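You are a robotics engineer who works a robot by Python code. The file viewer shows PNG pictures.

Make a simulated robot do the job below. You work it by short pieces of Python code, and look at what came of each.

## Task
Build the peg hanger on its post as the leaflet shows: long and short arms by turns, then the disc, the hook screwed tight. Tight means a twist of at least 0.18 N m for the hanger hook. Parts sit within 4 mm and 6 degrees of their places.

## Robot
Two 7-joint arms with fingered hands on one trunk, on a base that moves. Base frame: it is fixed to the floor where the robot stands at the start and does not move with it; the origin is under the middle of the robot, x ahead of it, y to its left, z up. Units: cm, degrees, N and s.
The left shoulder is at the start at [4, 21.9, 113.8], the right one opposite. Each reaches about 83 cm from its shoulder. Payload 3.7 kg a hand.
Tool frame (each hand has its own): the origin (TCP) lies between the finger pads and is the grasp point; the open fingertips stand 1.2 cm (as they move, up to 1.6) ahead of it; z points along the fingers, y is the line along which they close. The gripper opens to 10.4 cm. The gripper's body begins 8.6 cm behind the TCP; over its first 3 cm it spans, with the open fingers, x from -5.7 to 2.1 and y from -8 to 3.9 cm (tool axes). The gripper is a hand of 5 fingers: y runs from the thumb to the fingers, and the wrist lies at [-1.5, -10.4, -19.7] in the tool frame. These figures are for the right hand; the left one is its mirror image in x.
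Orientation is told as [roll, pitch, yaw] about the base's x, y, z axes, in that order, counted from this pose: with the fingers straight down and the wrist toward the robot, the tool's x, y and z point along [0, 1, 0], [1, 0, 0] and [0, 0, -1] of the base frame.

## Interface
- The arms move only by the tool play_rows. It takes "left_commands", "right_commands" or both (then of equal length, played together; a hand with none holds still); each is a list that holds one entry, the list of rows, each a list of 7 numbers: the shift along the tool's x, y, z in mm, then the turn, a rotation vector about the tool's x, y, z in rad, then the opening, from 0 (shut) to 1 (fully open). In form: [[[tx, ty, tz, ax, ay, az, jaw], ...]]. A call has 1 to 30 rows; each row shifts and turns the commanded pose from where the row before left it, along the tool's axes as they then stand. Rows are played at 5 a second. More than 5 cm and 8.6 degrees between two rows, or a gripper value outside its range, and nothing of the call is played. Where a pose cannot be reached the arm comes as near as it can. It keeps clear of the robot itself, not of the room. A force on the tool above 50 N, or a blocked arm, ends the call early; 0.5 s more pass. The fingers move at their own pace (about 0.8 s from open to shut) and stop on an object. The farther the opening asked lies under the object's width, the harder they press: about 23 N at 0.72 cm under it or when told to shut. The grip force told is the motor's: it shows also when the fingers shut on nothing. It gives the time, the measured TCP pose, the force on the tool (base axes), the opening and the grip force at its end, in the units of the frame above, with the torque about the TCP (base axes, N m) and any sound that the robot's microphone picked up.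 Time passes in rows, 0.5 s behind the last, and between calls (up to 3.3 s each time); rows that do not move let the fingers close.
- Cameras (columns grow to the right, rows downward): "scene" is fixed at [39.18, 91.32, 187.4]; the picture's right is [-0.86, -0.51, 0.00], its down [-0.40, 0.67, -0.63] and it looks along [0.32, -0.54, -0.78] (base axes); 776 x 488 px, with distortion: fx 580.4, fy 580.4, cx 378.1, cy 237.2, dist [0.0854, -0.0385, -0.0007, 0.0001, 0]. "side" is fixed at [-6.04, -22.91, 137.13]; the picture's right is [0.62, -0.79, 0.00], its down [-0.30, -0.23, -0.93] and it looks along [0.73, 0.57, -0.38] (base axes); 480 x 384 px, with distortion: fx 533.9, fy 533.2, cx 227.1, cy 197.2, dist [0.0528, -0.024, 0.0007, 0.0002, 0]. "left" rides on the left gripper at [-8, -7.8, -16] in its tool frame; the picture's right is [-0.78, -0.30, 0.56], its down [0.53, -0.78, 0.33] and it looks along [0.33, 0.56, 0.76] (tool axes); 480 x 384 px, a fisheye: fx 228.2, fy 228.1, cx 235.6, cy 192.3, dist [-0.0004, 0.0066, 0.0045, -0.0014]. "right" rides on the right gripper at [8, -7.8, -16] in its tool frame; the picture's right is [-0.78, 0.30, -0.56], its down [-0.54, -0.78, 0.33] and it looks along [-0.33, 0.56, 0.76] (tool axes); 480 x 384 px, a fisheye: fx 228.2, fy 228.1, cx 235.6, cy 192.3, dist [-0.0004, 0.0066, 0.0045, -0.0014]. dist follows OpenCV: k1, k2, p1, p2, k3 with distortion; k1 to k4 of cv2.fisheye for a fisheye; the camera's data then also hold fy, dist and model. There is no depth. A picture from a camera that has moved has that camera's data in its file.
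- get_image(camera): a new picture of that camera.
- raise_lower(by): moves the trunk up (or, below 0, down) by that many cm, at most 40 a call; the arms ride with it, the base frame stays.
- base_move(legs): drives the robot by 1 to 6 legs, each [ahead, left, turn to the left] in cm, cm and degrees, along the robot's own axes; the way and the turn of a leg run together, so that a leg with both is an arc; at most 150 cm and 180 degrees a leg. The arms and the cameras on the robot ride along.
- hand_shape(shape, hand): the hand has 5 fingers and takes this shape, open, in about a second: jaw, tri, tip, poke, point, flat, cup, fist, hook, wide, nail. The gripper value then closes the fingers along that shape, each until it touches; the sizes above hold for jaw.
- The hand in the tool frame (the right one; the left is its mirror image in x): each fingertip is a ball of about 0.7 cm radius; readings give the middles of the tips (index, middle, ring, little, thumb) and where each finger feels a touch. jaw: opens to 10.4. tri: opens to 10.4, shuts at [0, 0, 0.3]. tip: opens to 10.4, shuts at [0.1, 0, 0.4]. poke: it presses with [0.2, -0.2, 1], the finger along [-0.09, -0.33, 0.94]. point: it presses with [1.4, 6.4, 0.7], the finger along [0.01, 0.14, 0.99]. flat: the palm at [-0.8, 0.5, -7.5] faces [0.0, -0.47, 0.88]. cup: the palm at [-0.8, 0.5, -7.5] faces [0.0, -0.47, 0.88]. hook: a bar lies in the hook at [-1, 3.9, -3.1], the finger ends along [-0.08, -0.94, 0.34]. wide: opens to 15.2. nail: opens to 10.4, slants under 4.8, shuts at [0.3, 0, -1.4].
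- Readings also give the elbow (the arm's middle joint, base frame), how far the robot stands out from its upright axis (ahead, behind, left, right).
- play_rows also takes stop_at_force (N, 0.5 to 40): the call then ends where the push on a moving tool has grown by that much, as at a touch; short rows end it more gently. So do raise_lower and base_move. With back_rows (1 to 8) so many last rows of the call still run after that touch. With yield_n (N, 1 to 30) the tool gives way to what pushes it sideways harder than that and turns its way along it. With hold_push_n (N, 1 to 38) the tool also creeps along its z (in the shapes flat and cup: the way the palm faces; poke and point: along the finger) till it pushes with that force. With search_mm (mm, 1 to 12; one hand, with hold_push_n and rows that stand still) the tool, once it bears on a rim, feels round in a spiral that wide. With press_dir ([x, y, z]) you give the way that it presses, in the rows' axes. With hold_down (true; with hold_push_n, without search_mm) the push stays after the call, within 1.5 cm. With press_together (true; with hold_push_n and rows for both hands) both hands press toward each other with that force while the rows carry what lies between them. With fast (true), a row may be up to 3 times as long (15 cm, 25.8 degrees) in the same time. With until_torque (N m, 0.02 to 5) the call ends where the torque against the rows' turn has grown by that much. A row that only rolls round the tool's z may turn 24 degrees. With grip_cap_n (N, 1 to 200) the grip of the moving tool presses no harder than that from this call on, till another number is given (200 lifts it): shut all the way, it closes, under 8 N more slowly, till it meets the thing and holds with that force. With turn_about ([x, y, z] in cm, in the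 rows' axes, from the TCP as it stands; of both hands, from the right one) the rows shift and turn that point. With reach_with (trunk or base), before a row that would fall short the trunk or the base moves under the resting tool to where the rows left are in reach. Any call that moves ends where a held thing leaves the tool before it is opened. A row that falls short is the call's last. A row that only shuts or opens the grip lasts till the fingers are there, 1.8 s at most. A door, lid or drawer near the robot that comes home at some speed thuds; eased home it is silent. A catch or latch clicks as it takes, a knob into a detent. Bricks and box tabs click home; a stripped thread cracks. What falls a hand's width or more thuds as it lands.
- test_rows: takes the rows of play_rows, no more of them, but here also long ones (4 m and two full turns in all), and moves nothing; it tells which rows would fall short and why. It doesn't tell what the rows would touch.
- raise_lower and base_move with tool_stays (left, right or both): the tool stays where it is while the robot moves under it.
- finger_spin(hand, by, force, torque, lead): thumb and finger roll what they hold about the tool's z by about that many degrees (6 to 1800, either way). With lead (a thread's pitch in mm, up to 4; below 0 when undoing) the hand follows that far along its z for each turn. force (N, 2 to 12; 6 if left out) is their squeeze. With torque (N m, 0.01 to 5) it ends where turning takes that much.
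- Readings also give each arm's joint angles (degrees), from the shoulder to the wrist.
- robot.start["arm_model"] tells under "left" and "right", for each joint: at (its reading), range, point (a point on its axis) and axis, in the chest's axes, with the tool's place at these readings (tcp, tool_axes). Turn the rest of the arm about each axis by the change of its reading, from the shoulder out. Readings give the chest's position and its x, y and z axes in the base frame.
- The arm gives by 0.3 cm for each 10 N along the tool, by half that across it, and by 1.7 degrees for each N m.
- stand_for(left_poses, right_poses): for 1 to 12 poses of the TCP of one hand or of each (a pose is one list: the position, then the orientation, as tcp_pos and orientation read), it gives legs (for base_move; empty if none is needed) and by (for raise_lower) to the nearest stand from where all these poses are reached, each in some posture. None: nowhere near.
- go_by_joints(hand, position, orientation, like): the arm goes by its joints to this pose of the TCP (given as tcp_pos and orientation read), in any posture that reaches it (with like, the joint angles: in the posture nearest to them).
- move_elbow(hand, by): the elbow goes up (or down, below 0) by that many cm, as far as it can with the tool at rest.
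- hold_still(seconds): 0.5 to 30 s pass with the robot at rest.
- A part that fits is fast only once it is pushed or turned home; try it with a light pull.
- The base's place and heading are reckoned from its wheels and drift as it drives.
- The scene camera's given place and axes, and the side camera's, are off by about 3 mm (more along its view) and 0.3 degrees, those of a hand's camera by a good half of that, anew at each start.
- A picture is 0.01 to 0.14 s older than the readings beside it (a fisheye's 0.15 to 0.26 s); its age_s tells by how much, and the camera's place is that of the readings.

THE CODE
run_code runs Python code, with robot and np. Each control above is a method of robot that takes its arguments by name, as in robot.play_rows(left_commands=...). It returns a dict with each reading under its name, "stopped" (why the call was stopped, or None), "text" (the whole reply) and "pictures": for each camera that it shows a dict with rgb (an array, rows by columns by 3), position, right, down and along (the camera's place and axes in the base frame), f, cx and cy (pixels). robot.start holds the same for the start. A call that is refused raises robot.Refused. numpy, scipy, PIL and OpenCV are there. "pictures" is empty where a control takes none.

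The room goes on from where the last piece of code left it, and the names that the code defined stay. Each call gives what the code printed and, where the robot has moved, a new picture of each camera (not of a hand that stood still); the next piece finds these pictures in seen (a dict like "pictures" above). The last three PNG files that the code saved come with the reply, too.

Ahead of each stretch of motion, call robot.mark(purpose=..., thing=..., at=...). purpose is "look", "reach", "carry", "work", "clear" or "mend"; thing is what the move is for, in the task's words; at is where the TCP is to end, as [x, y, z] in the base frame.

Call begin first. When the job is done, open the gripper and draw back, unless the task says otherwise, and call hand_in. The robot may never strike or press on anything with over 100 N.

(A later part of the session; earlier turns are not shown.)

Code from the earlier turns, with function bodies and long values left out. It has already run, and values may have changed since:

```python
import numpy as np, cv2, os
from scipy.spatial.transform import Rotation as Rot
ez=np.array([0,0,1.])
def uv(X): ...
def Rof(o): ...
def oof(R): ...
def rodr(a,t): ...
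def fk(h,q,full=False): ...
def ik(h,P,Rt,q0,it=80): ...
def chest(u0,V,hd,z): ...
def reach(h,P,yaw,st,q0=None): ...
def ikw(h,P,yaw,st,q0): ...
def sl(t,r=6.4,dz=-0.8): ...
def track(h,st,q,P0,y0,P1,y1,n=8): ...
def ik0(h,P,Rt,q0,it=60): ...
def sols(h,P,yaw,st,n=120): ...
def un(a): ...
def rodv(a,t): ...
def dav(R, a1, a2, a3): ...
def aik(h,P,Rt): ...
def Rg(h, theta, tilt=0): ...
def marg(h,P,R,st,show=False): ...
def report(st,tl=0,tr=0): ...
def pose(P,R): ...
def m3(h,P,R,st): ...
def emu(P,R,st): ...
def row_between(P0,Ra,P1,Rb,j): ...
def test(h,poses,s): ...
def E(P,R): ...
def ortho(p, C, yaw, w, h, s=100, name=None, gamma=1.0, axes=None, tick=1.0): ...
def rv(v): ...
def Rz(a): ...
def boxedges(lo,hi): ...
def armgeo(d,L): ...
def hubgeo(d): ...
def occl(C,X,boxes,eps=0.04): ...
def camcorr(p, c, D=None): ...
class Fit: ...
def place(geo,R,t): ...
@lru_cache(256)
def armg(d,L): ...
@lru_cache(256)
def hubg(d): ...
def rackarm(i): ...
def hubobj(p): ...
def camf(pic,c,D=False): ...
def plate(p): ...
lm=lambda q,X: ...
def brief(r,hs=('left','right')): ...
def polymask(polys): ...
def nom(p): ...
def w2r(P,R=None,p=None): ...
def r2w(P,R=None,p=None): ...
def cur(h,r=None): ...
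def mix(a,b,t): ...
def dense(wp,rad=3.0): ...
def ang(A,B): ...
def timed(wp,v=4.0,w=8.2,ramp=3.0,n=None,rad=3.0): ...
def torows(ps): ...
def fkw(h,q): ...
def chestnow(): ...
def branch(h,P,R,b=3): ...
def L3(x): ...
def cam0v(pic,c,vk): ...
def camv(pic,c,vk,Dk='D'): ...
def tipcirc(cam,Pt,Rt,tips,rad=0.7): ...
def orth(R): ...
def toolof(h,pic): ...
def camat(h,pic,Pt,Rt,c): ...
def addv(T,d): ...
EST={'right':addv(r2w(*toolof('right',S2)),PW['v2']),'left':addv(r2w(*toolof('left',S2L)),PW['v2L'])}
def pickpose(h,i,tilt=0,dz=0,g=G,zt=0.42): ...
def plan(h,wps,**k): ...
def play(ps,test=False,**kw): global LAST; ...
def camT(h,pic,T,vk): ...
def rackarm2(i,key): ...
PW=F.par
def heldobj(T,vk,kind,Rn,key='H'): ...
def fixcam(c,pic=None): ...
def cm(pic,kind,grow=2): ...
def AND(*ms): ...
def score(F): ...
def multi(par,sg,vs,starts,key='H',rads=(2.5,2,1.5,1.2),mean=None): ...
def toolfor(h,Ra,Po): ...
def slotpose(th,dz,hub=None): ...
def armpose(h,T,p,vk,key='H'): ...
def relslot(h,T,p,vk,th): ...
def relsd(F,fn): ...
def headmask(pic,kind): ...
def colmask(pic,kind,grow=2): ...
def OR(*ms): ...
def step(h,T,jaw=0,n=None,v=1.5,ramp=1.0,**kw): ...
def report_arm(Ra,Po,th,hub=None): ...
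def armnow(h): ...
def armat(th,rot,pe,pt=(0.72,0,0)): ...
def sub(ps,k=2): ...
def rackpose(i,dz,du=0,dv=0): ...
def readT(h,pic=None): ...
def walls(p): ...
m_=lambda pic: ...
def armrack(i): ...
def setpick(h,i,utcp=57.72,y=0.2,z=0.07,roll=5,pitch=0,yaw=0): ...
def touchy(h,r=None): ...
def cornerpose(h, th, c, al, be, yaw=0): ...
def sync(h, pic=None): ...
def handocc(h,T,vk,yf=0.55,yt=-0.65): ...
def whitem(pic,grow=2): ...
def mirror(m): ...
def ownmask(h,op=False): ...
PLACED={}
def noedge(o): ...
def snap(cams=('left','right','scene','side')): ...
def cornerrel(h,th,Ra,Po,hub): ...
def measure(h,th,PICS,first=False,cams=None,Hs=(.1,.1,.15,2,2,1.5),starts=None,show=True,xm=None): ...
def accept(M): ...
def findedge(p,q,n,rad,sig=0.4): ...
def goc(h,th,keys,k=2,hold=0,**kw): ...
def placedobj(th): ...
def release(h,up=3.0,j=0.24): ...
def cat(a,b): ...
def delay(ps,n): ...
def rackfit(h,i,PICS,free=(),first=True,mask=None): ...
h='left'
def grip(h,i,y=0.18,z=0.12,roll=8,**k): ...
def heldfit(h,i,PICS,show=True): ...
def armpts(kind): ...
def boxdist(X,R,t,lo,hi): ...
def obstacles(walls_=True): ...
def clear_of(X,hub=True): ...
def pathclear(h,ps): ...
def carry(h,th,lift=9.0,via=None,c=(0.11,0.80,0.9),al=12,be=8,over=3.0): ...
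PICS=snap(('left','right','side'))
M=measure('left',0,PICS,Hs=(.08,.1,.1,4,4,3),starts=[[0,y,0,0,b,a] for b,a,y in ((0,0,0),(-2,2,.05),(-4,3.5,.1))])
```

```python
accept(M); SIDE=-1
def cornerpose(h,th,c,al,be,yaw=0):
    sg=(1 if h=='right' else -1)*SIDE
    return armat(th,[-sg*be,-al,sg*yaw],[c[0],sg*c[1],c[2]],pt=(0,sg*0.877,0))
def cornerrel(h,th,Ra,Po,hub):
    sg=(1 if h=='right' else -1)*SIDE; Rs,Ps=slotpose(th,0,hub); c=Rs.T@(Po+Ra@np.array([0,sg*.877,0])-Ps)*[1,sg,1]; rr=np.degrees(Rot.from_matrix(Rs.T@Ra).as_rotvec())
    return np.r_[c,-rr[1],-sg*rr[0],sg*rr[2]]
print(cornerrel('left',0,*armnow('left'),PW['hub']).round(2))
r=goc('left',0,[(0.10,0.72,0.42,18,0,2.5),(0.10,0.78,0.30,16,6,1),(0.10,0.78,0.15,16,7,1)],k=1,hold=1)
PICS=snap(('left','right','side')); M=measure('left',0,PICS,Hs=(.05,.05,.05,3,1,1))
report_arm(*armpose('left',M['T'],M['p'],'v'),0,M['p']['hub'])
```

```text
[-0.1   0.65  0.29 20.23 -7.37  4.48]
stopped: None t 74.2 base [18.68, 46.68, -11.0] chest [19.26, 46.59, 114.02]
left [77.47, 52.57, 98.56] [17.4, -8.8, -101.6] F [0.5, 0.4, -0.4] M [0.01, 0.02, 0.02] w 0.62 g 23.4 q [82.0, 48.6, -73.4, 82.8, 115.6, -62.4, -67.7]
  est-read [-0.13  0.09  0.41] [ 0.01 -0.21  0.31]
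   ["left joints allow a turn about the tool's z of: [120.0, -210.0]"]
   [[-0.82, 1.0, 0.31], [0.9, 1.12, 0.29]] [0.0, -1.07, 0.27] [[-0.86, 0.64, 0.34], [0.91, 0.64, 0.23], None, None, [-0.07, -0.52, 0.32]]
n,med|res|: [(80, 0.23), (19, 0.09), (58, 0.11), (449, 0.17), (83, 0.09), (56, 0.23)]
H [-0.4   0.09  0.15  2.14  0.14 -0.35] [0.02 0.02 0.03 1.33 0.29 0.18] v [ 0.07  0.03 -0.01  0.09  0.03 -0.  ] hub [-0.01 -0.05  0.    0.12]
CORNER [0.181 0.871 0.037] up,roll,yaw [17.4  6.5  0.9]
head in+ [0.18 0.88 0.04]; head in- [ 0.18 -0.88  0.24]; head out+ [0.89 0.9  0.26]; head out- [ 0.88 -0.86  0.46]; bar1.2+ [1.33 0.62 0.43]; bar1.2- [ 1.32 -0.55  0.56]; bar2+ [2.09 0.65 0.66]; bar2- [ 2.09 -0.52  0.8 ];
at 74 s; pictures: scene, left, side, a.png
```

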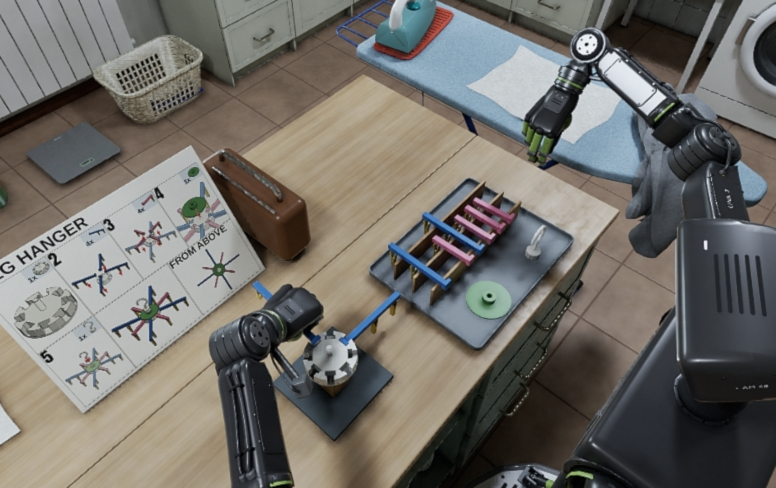

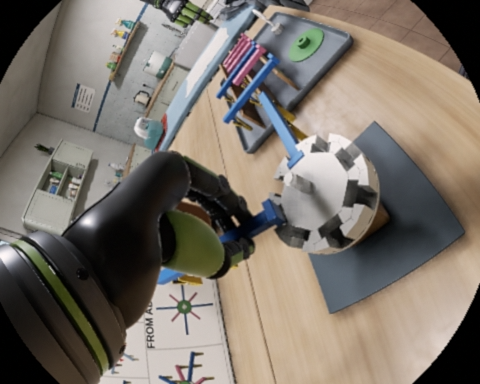

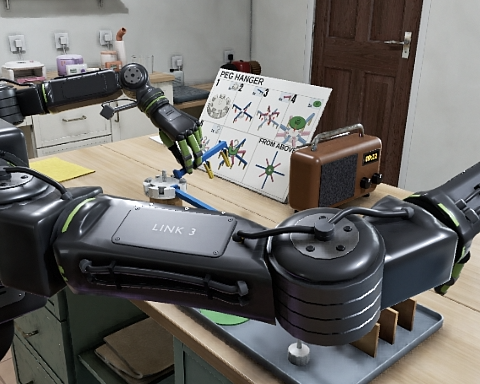

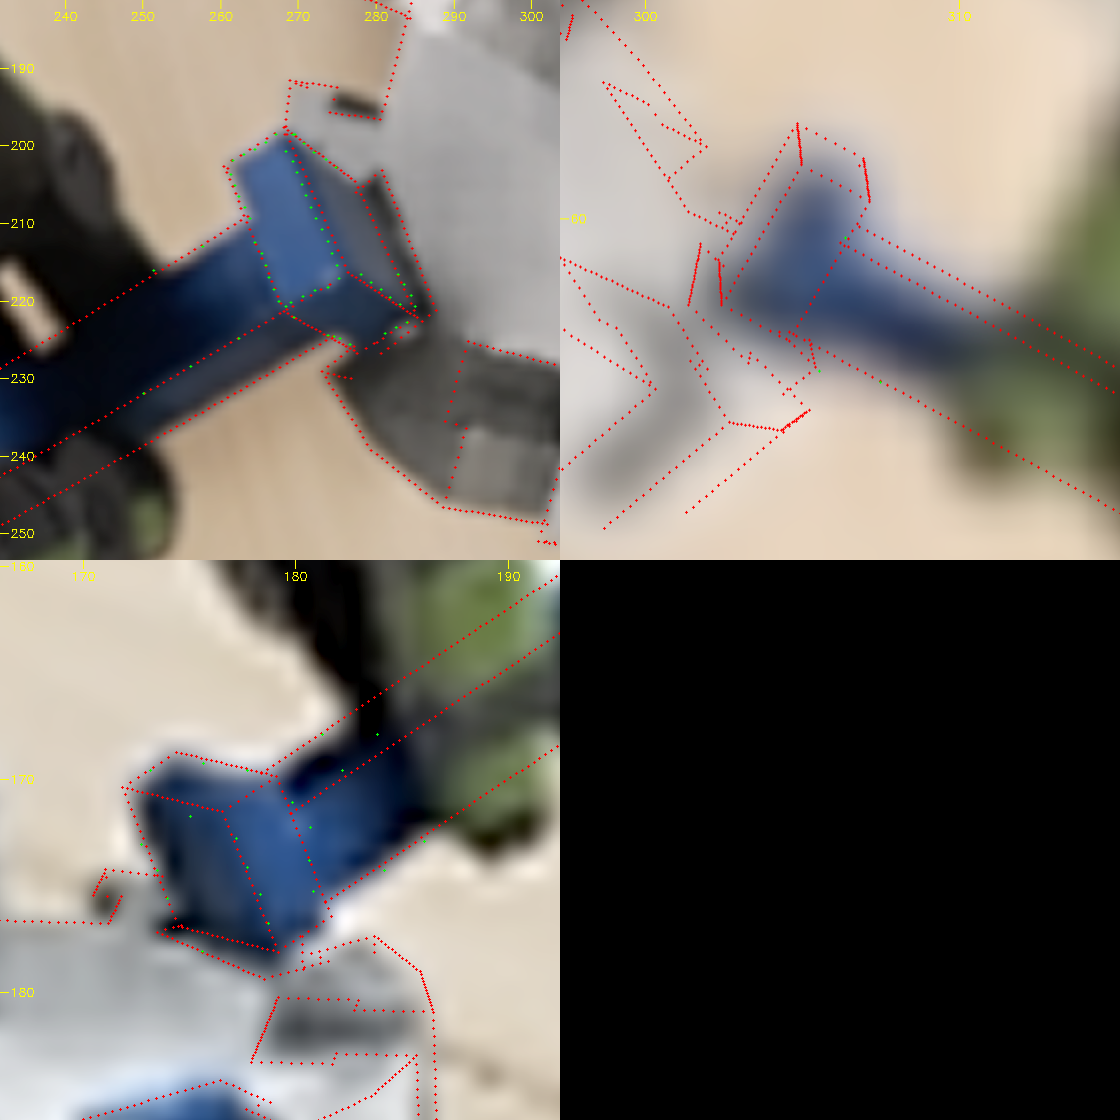

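View a.png

```text
The path a.png is not an absolute path, it should start with `/`. Maybe you meant /a.png?
```

```python
import inspect
accept(M)
robot.mark(purpose='carry',thing='long arm into the hub slot',at=list(np.round(w2r(*toolfor('left',*cornerpose('left',0,(0,.885,-1.71),0,0)))[0],1)))
r=goc('left',0,[(0.13,0.84,0.0,17,7,0.5),(0.08,0.84,-0.10,17,7,0.3),(0.01,0.88,-0.19,16.5,7,0)],k=2,stop_at_force=3)
PICS=snap(['left','side','scene']) 
M=measure('left',0,PICS)
```

```text
stopped: None t 75.9 base [18.68, 46.68, -11.1] chest [19.27, 46.59, 114.02]
left [77.36, 52.68, 98.16] [16.6, -9.2, -102.5] F [0.6, -0.4, 0.2] M [0.0, -0.04, 0.06] w 0.61 g 22.7 q [81.4, 48.1, -73.0, 81.7, 116.6, -63.5, -69.2]
  est-read [-0.11  0.    0.53] [ 0.12 -0.19  0.37]
   ["left joints allow a turn about the tool's z of: [120.0, -210.0]"]
   [[-0.94, 0.99, 0.46], [0.9, 1.12, 0.29]] [0.0, -1.07, 0.27] [[-1.01, 0.59, 0.36], [0.9, 0.56, 0.29], None, None, [0.01, -0.57, 0.33]]
n,med|res|: [(77, 0.23), (62, 0.14), (13, 0.29), (453, 0.18), (56, 0.2), (104, 0.2)]
H [-0.41  0.09  0.18  2.71  1.65 -1.19] [0.02 0.03 0.05 1.32 0.31 0.19] v [ 0.07 -0.01 -0.04 -0.24 -0.25 -0.  ] hub [-0.02  0.05 -0.01  0.06]
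CORNER [ 0.089  0.895 -0.175] up,roll,yaw [15.4  6.5 -0.9]
at 76 s; pictures: scene, left, side, a.png
```

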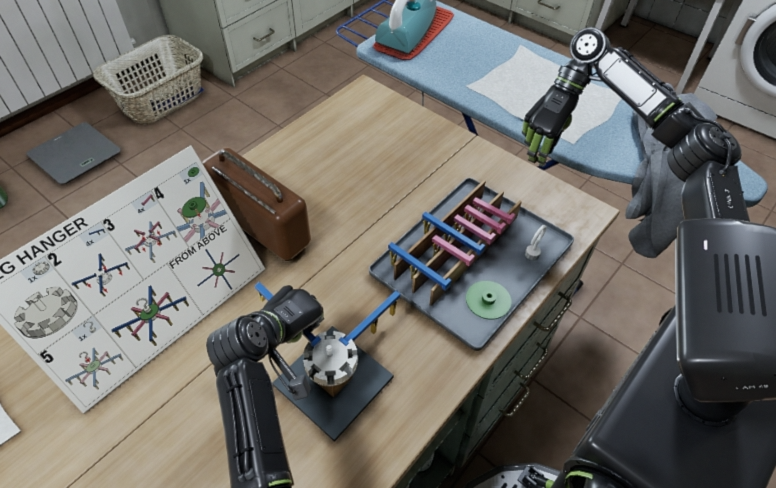

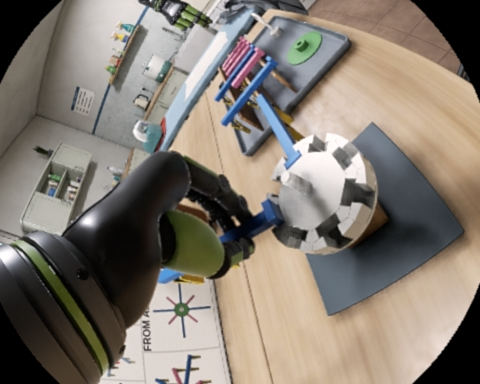

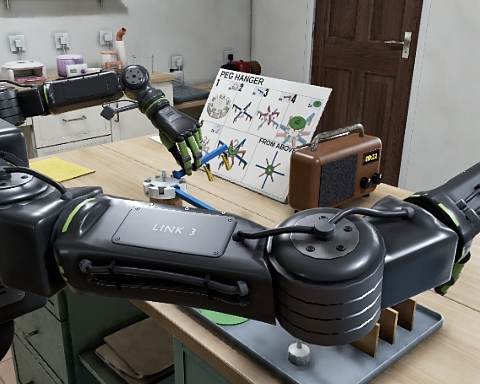

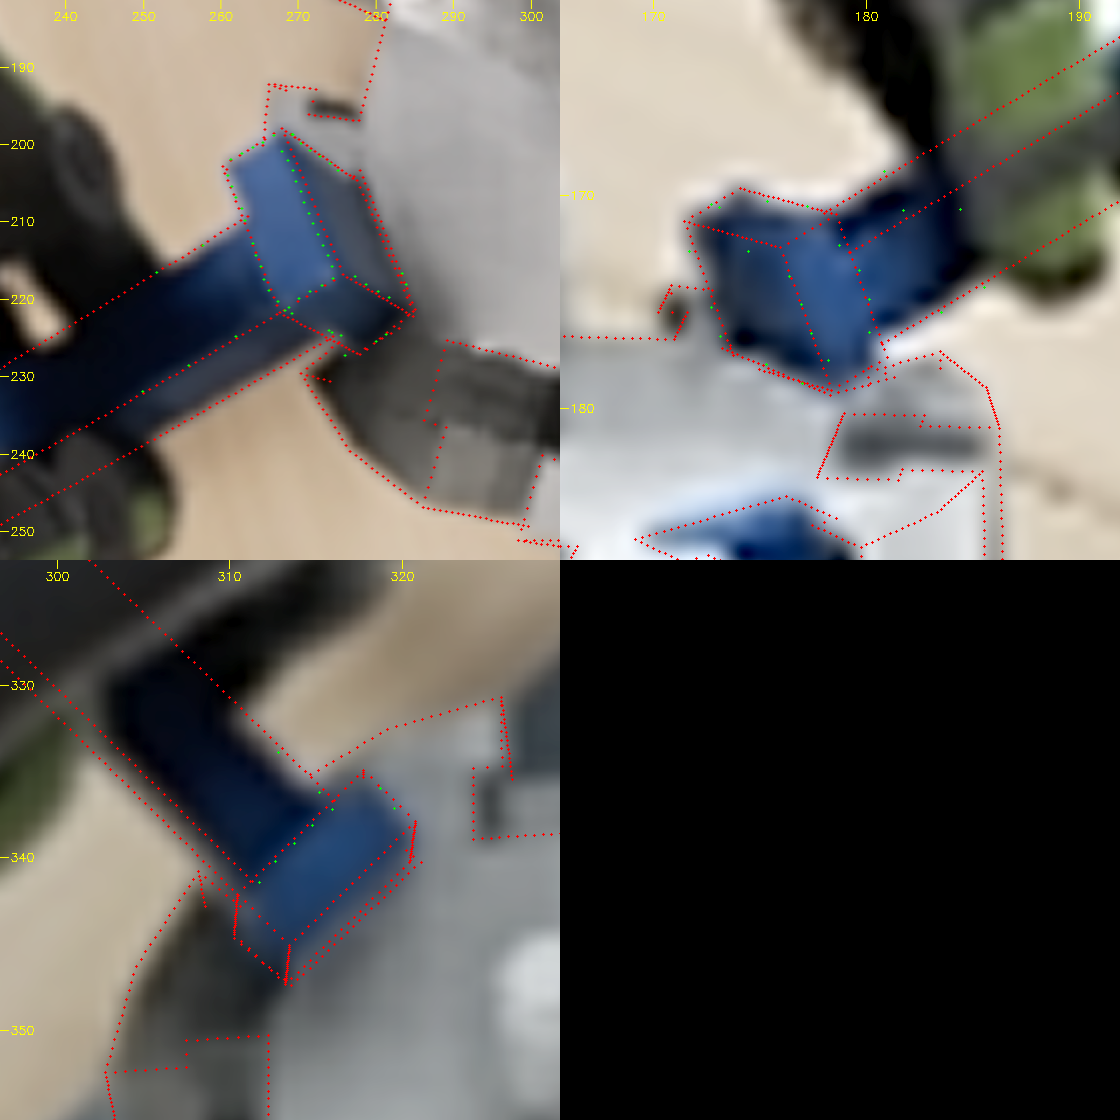

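```python
accept(M)
r=goc('left',0,[(0.01,0.88,-0.20,14.5,6.5,-0.3),(0.0,0.885,-0.27,12,6,0),(0.0,0.885,-0.33,9.5,5,0)],k=2,hold=1,stop_at_force=3)
PICS=snap(['left','side','scene']) 
M=measure('left',0,PICS)
```

```text
stopped: None t 77.4 base [18.68, 46.68, -11.1] chest [19.31, 46.55, 114.02]
left [77.48, 52.47, 97.67] [10.1, -7.9, -100.9] F [0.7, -0.7, 0.4] M [0.01, -0.01, -0.01] w 0.61 g 23.4 q [82.9, 44.5, -74.1, 75.8, 117.5, -69.1, -66.6]
  est-read [-0.08  0.18  0.44] [-0.13 -0.98  0.5 ]
   ["left joints allow a turn about the tool's z of: [110.0, -220.0]"]
   [[-0.94, 0.99, 0.46], [0.9, 1.12, 0.29]] [0.0, -1.07, 0.27] [[-0.97, 0.64, 0.4], [0.82, 0.58, 0.35], None, None, [0.04, -0.62, 0.31]]
n,med|res|: [(82, 0.28), (56, 0.11), (25, 0.17), (429, 0.18), (57, 0.22), (102, 0.15)]
H [-0.37  0.11  0.19  3.41  2.88 -1.09] [0.02 0.03 0.05 1.24 0.28 0.2 ] v [-0.02  0.04  0.02 -0.2  -0.09 -0.12] hub [-0.01  0.01 -0.    0.05]
CORNER [ 0.01   0.901 -0.234] up,roll,yaw [ 8.4  4.5 -0.1]
at 77 s; pictures: scene, left, side, a.png
```

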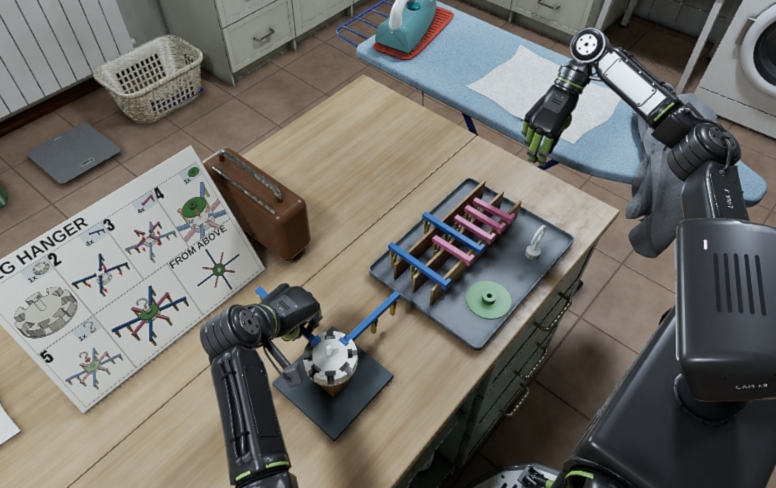

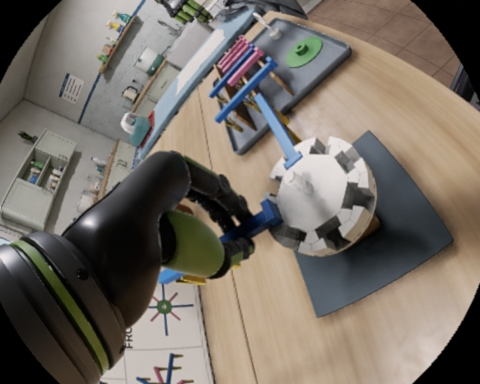

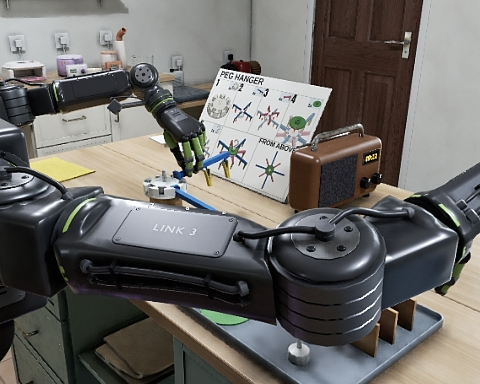

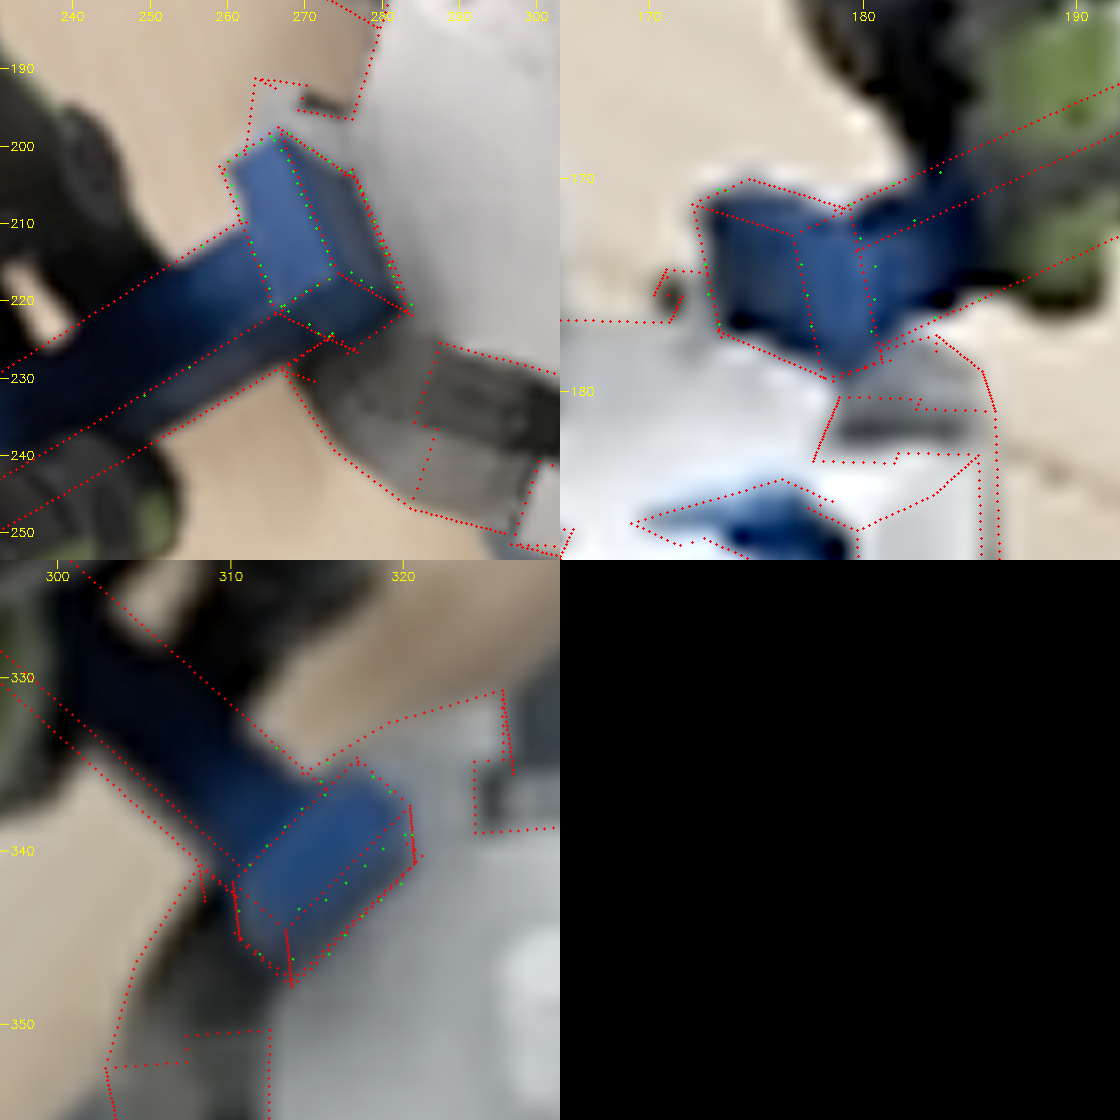

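```python
accept(M)
r=goc('left',0,[(-0.02,0.87,-0.25,8.5,4.5,-0.6),(-0.01,0.865,-0.42,7.5,3.5,-0.4)],k=2,hold=2,stop_at_force=3)
PICS=snap(['left','side','scene']) 
M=measure('left',0,PICS)
```

```text
stopped: None t 78.8 base [18.69, 46.68, -11.0] chest [19.34, 46.57, 113.84]
left [77.4, 52.42, 97.53] [9.4, -7.0, -101.2] F [2.0, -0.1, 0.2] M [-0.03, 0.01, 0.02] w 0.62 g 22.3 q [84.0, 44.1, -76.1, 75.3, 118.2, -69.2, -66.8]
  est-read [-0.03  0.2   0.35] [-0.18 -0.93  0.48]
   ["left joints allow a turn about the tool's z of: [110.0, -220.0]"]
   [[-0.92, 0.93, 0.42], [0.9, 1.12, 0.29]] [0.0, -1.07, 0.27] [[-0.91, 0.66, 0.46], [0.96, 0.58, 0.28], None, None, [0.04, -0.61, 0.31]]
n,med|res|: [(69, 0.2), (54, 0.12), (18, 0.18), (432, 0.18), (56, 0.19), (100, 0.12)]
H [-0.31  0.09  0.15  3.22  2.62 -1.25] [0.03 0.03 0.05 1.3  0.32 0.21] v [-0.05 -0.02  0.05 -0.01  0.32 -0.13] hub [-0.02  0.    0.   -0.15]
CORNER [ 0.012  0.894 -0.333] up,roll,yaw [ 7.5  3.7 -0.5]
at 79 s; pictures: scene, side, a.png
```

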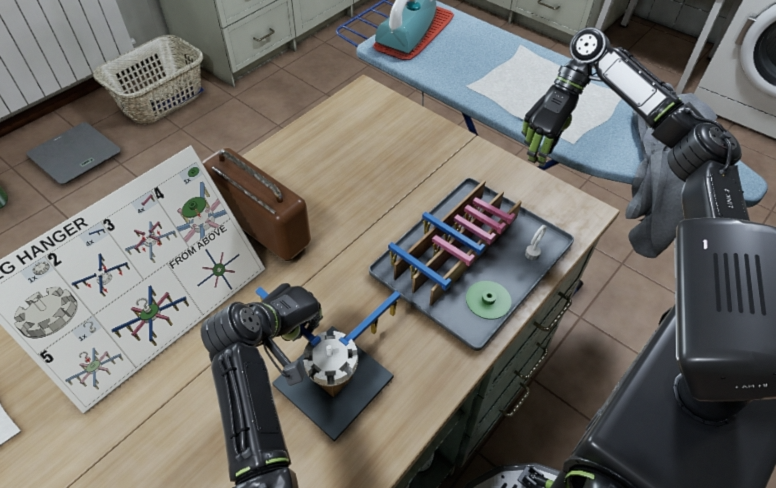

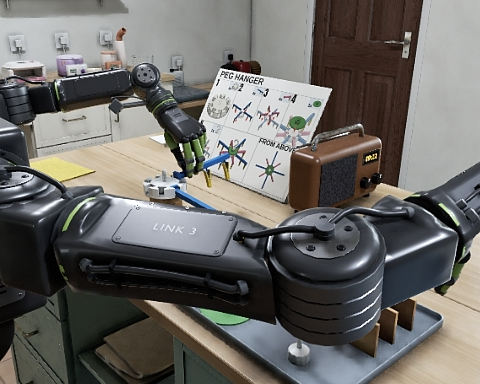

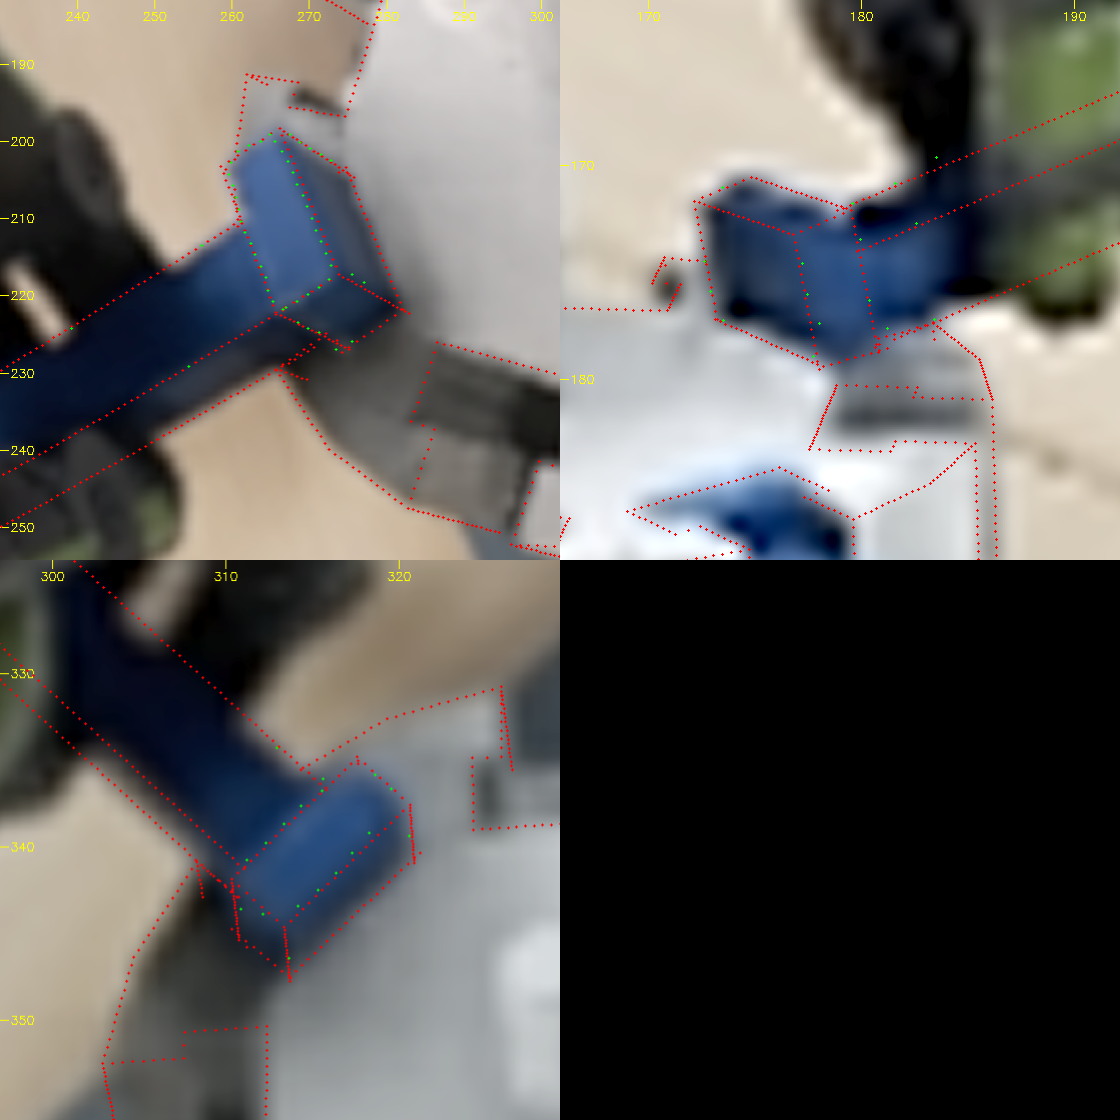

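```python
accept(M)
r=goc('left',0,[(0.03,0.89,-0.42,5,2.2,-0.2),(0.03,0.885,-0.6,2.2,0.8,0),(0.02,0.885,-0.9,0.5,0,0)],k=2,hold=2,stop_at_force=3)
PICS=snap(['left','side','scene']) 
M=measure('left',0,PICS)
```

```text
stopped: None t 80.6 base [18.68, 46.68, -11.1] chest [19.35, 46.54, 113.84]
left [77.4, 52.37, 96.36] [2.8, -2.8, -99.9] F [3.6, -0.8, 0.5] M [0.03, 0.01, -0.01] w 0.62 g 23.0 q [85.7, 39.3, -78.4, 68.6, 117.3, -75.2, -63.6]
  est-read [0.05 0.17 0.49] [-0.5  -0.21  0.16]
   ["left joints allow a turn about the tool's z of: [60.0, -230.0]"]
   [[-0.92, 0.93, 0.42], [0.9, 1.12, 0.29]] [0.0, -1.07, 0.27] [[-0.89, 0.66, 0.43], [0.88, 0.59, 0.28], None, None, [-0.02, -0.63, 0.29]]
n,med|res|: [(63, 0.16), (45, 0.14), (17, 0.12), (465, 0.15), (57, 0.18), (105, 0.13)]
H [-0.29  0.09  0.15  3.68  2.89 -1.43] [0.03 0.03 0.05 1.29 0.35 0.22] v [-0.05  0.01 -0.02  0.31 -0.1   0.15] hub [ 0.01  0.02 -0.    0.  ]
CORNER [-0.02   0.878 -0.887] up,roll,yaw [ 0.3 -0.8 -0. ]
at 81 s; pictures: scene, left, side, a.png
```

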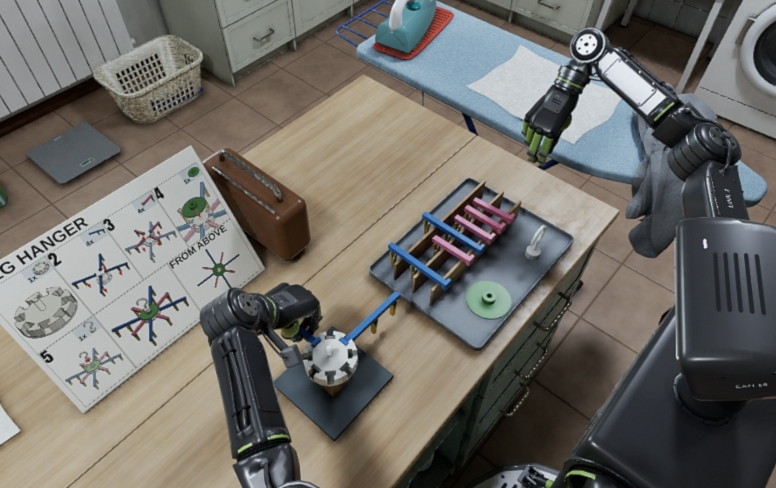

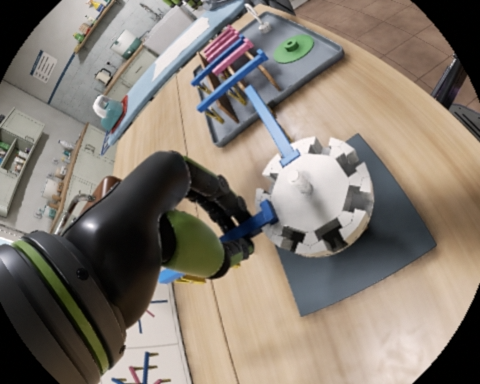

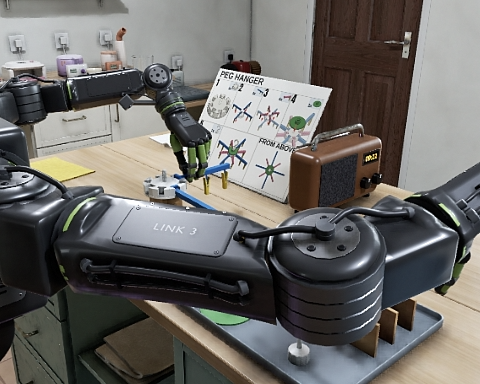

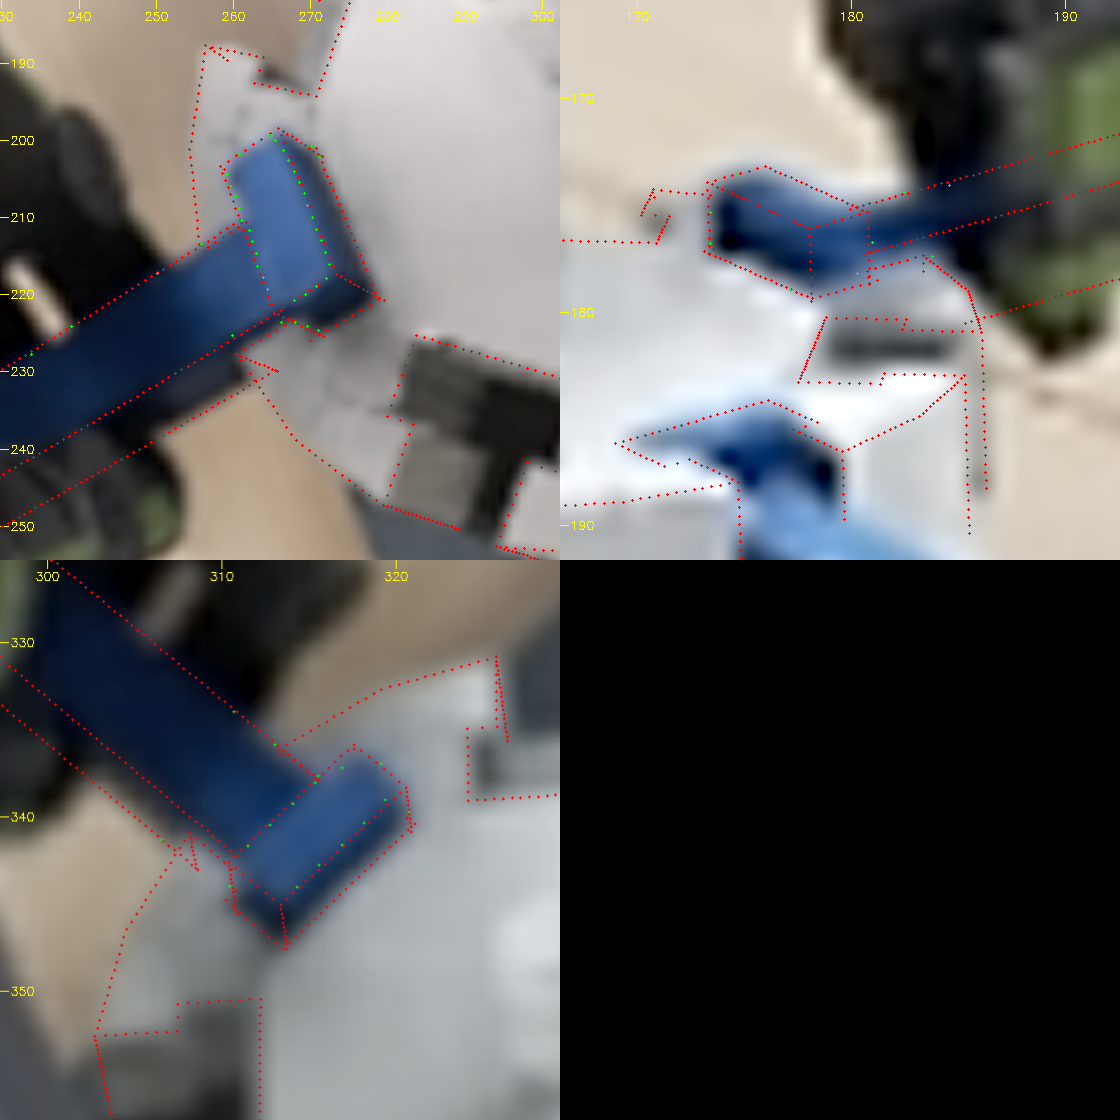

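```python
accept(M)
r=goc('left',0,[(0.07,0.878,-1.2,0.2,-0.4,0),(0.08,0.878,-1.55,0,-0.3,0),(0.08,0.878,-1.76,0,-0.3,0)],k=2,hold=2,stop_at_force=5)
PICS=snap(['left','side','scene']) 
M=measure('left',0,PICS)
```

```text
stopped: None t 82.4 base [18.68, 46.68, -11.0] chest [19.29, 46.57, 113.84]
left [77.62, 52.42, 95.6] [2.4, -3.5, -100.0] F [0.2, 0.2, 0.8] M [0.03, 0.01, 0.01] w 0.62 g 22.7 q [84.5, 39.1, -78.0, 67.6, 117.6, -74.9, -64.7]
  est-read [-0.12  0.12  0.35] [ 0.01 -0.47  0.46]
   ["left joints allow a turn about the tool's z of: [60.0, -230.0]"]
   [[-0.92, 0.93, 0.42], [0.9, 1.12, 0.29]] [0.0, -1.07, 0.27] [[-0.94, 0.64, 0.38], [0.86, 0.61, 0.25], None, None, [-0.04, -0.61, 0.29]]
n,med|res|: [(60, 0.22), (40, 0.12), (13, 0.2), (479, 0.17), (58, 0.16), (108, 0.12)]
H [-0.37  0.06  0.16  3.65  3.06 -1.28] [0.03 0.04 0.06 1.4  0.32 0.26] v [-0.03  0.04  0.07 -0.05  0.04 -0.02] hub [ 0.01 -0.01 -0.   -0.04]
CORNER [-0.044  0.944 -1.687] up,roll,yaw [-0.2 -0.2  0.2]
at 82 s; pictures: scene, left, side, a.png
```

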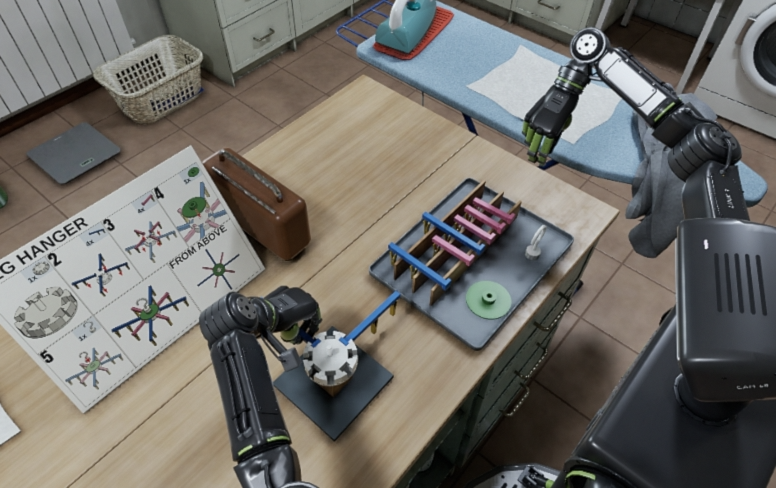

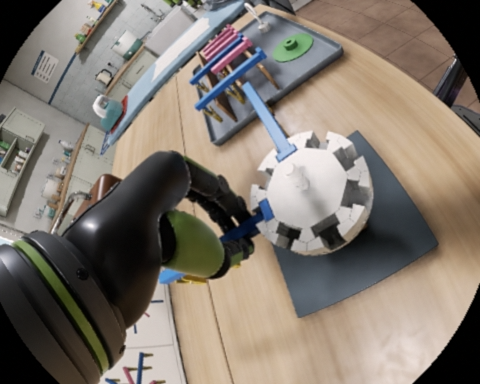

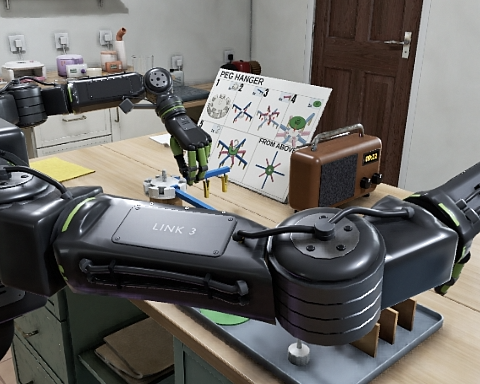

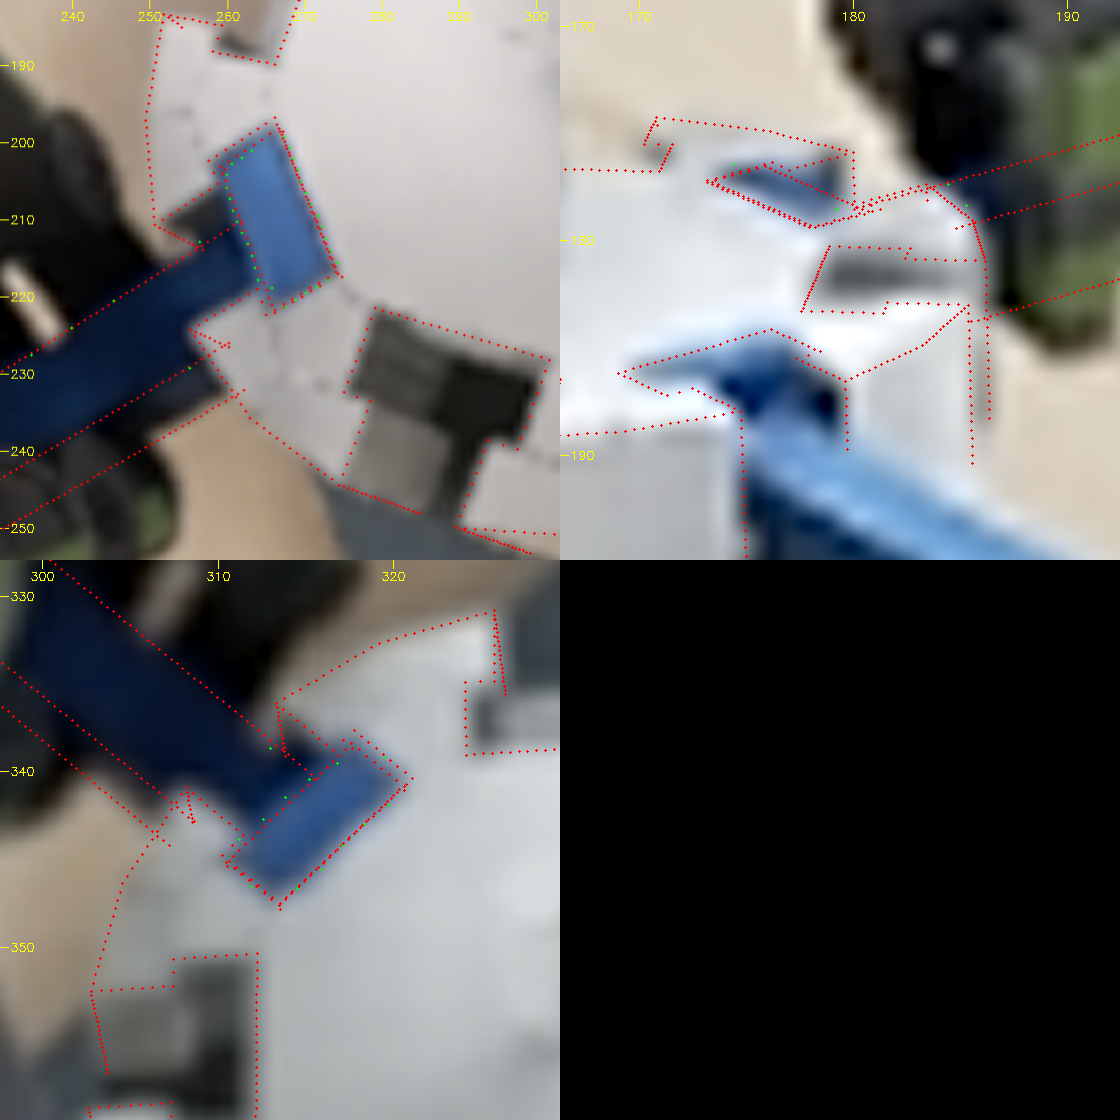

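```python
accept(M); PLACED[0]=0
h='left'; sync(h)
rel=[EST[h]+(0,)]+release(h)
Pk,Rk=setpick(h,0,y=0.18,z=0.12,roll=8)
P,R,j=rel[-1]
Pp=Pk+2.2*ez
ps=cat(rel,timed([(P,R,j),(P+6.5*ez,R,j,3.0),(np.r_[Pp[:2],P[2]+5.5],Rk,0.22,3.0),(Pp,Rk,0.22)],v=3.8,w=8.2,ramp=3)) if False else rel+timed([(P,R,j),(P+6.5*ez,R,j,3.0),(np.r_[Pp[:2],P[2]+5.5],Rk,0.22,3.0),(Pp,Rk,0.22)],v=3.8,w=8.2,ramp=3)[1:]
for x in ps: print(np.round(np.r_[uv(x[0])],1), np.round(oof(x[1]),1), round(x[2],2))
play({h:ps},test=True)
```

```text
[66.2 66.5 96. ] [  2.5  -3.5 -99.5] 0
[66.2 66.5 96. ] [  2.5  -3.5 -99.5] 0
[66.2 66.5 96.1] [  2.5  -3.5 -99.5] 0.24
[66.2 66.5 96.1] [  2.5  -3.5 -99.5] 0.24
[66.2 66.5 96.7] [  2.5  -3.5 -99.5] 0.24
[66.2 66.5 98.5] [  2.5  -3.5 -99.5] 0.24
[ 66.1  66.2 101.4] [  2.5  -3.6 -99.6] 0.24
[ 65.2  63.1 102.5] [  2.2  -4.  -99.7] 0.24
[ 64.1  59.7 102.4] [  1.9  -4.6 -99.8] 0.24
[ 63.1  56.3 102.3] [   1.6   -5.2 -100. ] 0.23
[ 62.   52.9 102.1] [   1.3   -5.7 -100.1] 0.23
[ 61.   49.5 102. ] [   1.    -6.3 -100.2] 0.23
[ 59.9  46.1 101.9] [   0.6   -6.8 -100.4] 0.23
[ 58.8  42.7 101.8] [   0.3   -7.4 -100.5] 0.22
[ 57.9  39.7 100.6] [   0.    -7.9 -100.6] 0.22
[57.7 39.1 97.8] [   0.    -8.  -100.6] 0.22
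[57.7 39.1 96. ] [   0.    -8.  -100.6] 0.22
[57.7 39.1 95.4] [   0.    -8.  -100.6] 0.22
17 rows; every row is in reach
at 82 s; pictures: scene, side
```

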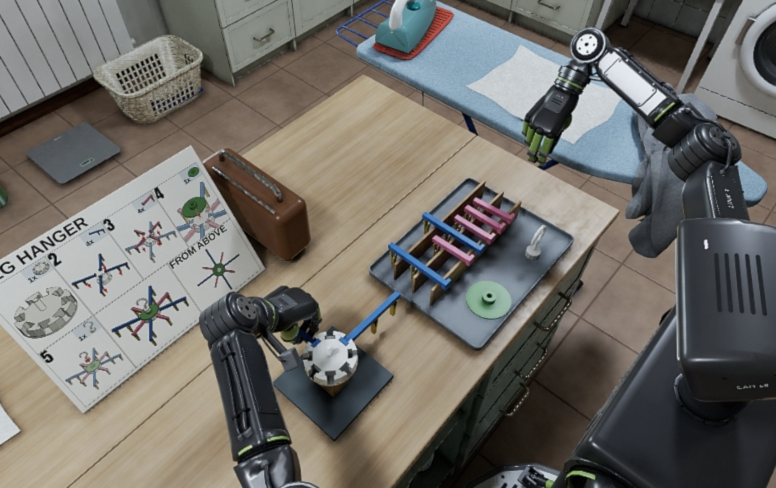

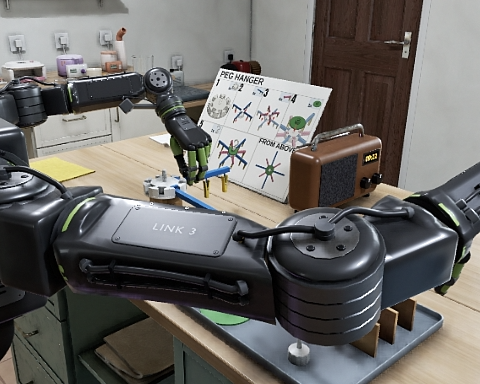

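```python
def at(P): return [float(x) for x in np.round(w2r(P,np.eye(3))[0],1)]
robot.mark(purpose='clear',thing='long arm seated in the hub',at=at(ps[3][0]))
play({h:[ps[0]]+ps[2:4]})
robot.mark(purpose='reach',thing='third long arm in the rack',at=at(Pk))
r=play({h:ps[3:]})
PICS=snap(['left','scene'])
p,T=rackfit(h,0,PICS,free=(0,))
```

```text
stopped: None t 83.3 base [18.68, 46.68, -11.0] chest [19.3, 46.57, 113.84]
left [77.56, 52.48, 95.51] [2.5, -3.6, -100.0] F [-0.2, -0.7, -0.6] M [0.01, 0.0, 0.02] w 2.32 g 0.1 q [84.5, 39.2, -78.0, 67.8, 117.5, -74.9, -64.7]
  est-read [-0.09  0.11  0.62] [ 0.1  -0.05  0.13]
   ["left joints allow a turn about the tool's z of: [50.0, -230.0]"]
stopped: None t 86.6 base [18.68, 46.68, -11.1] chest [19.28, 46.43, 114.27]
left [63.88, 26.92, 94.76] [-0.5, -7.8, -100.6] F [0.3, 0.2, -0.3] M [0.02, -0.01, 0.01] w 2.29 g 0.1 q [85.1, 15.0, -85.1, 80.7, 106.4, -52.7, -31.0]
  est-read [0.02 0.4  0.64] [-0.29 -0.45 -0.29]
   ["left joints allow a turn about the tool's z of: [70.0, -180.0]"]
   321.9 [ 0.05  0.02 -0.07  0.31  0.19  0.42]
   321.9 [ 0.05  0.02 -0.07  0.31  0.19  0.42]
   321.9 [ 0.05  0.02 -0.07  0.31  0.19  0.42]
   321.9 [ 0.05  0.02 -0.07  0.31  0.19  0.42]
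   321.9 [ 0.05  0.02 -0.07  0.31  0.19  0.42]
n,med|res|: [(438, 0.16), (345, 0.08)]
v [ 0.06  0.01 -0.07  0.3   0.19  0.4 ] [0.02 0.03 0.04 0.1  0.16 0.07] [(0, array([ 0.09,  0.3 , -0.8 ]))]
at 87 s; pictures: scene, left, side, a.png
```

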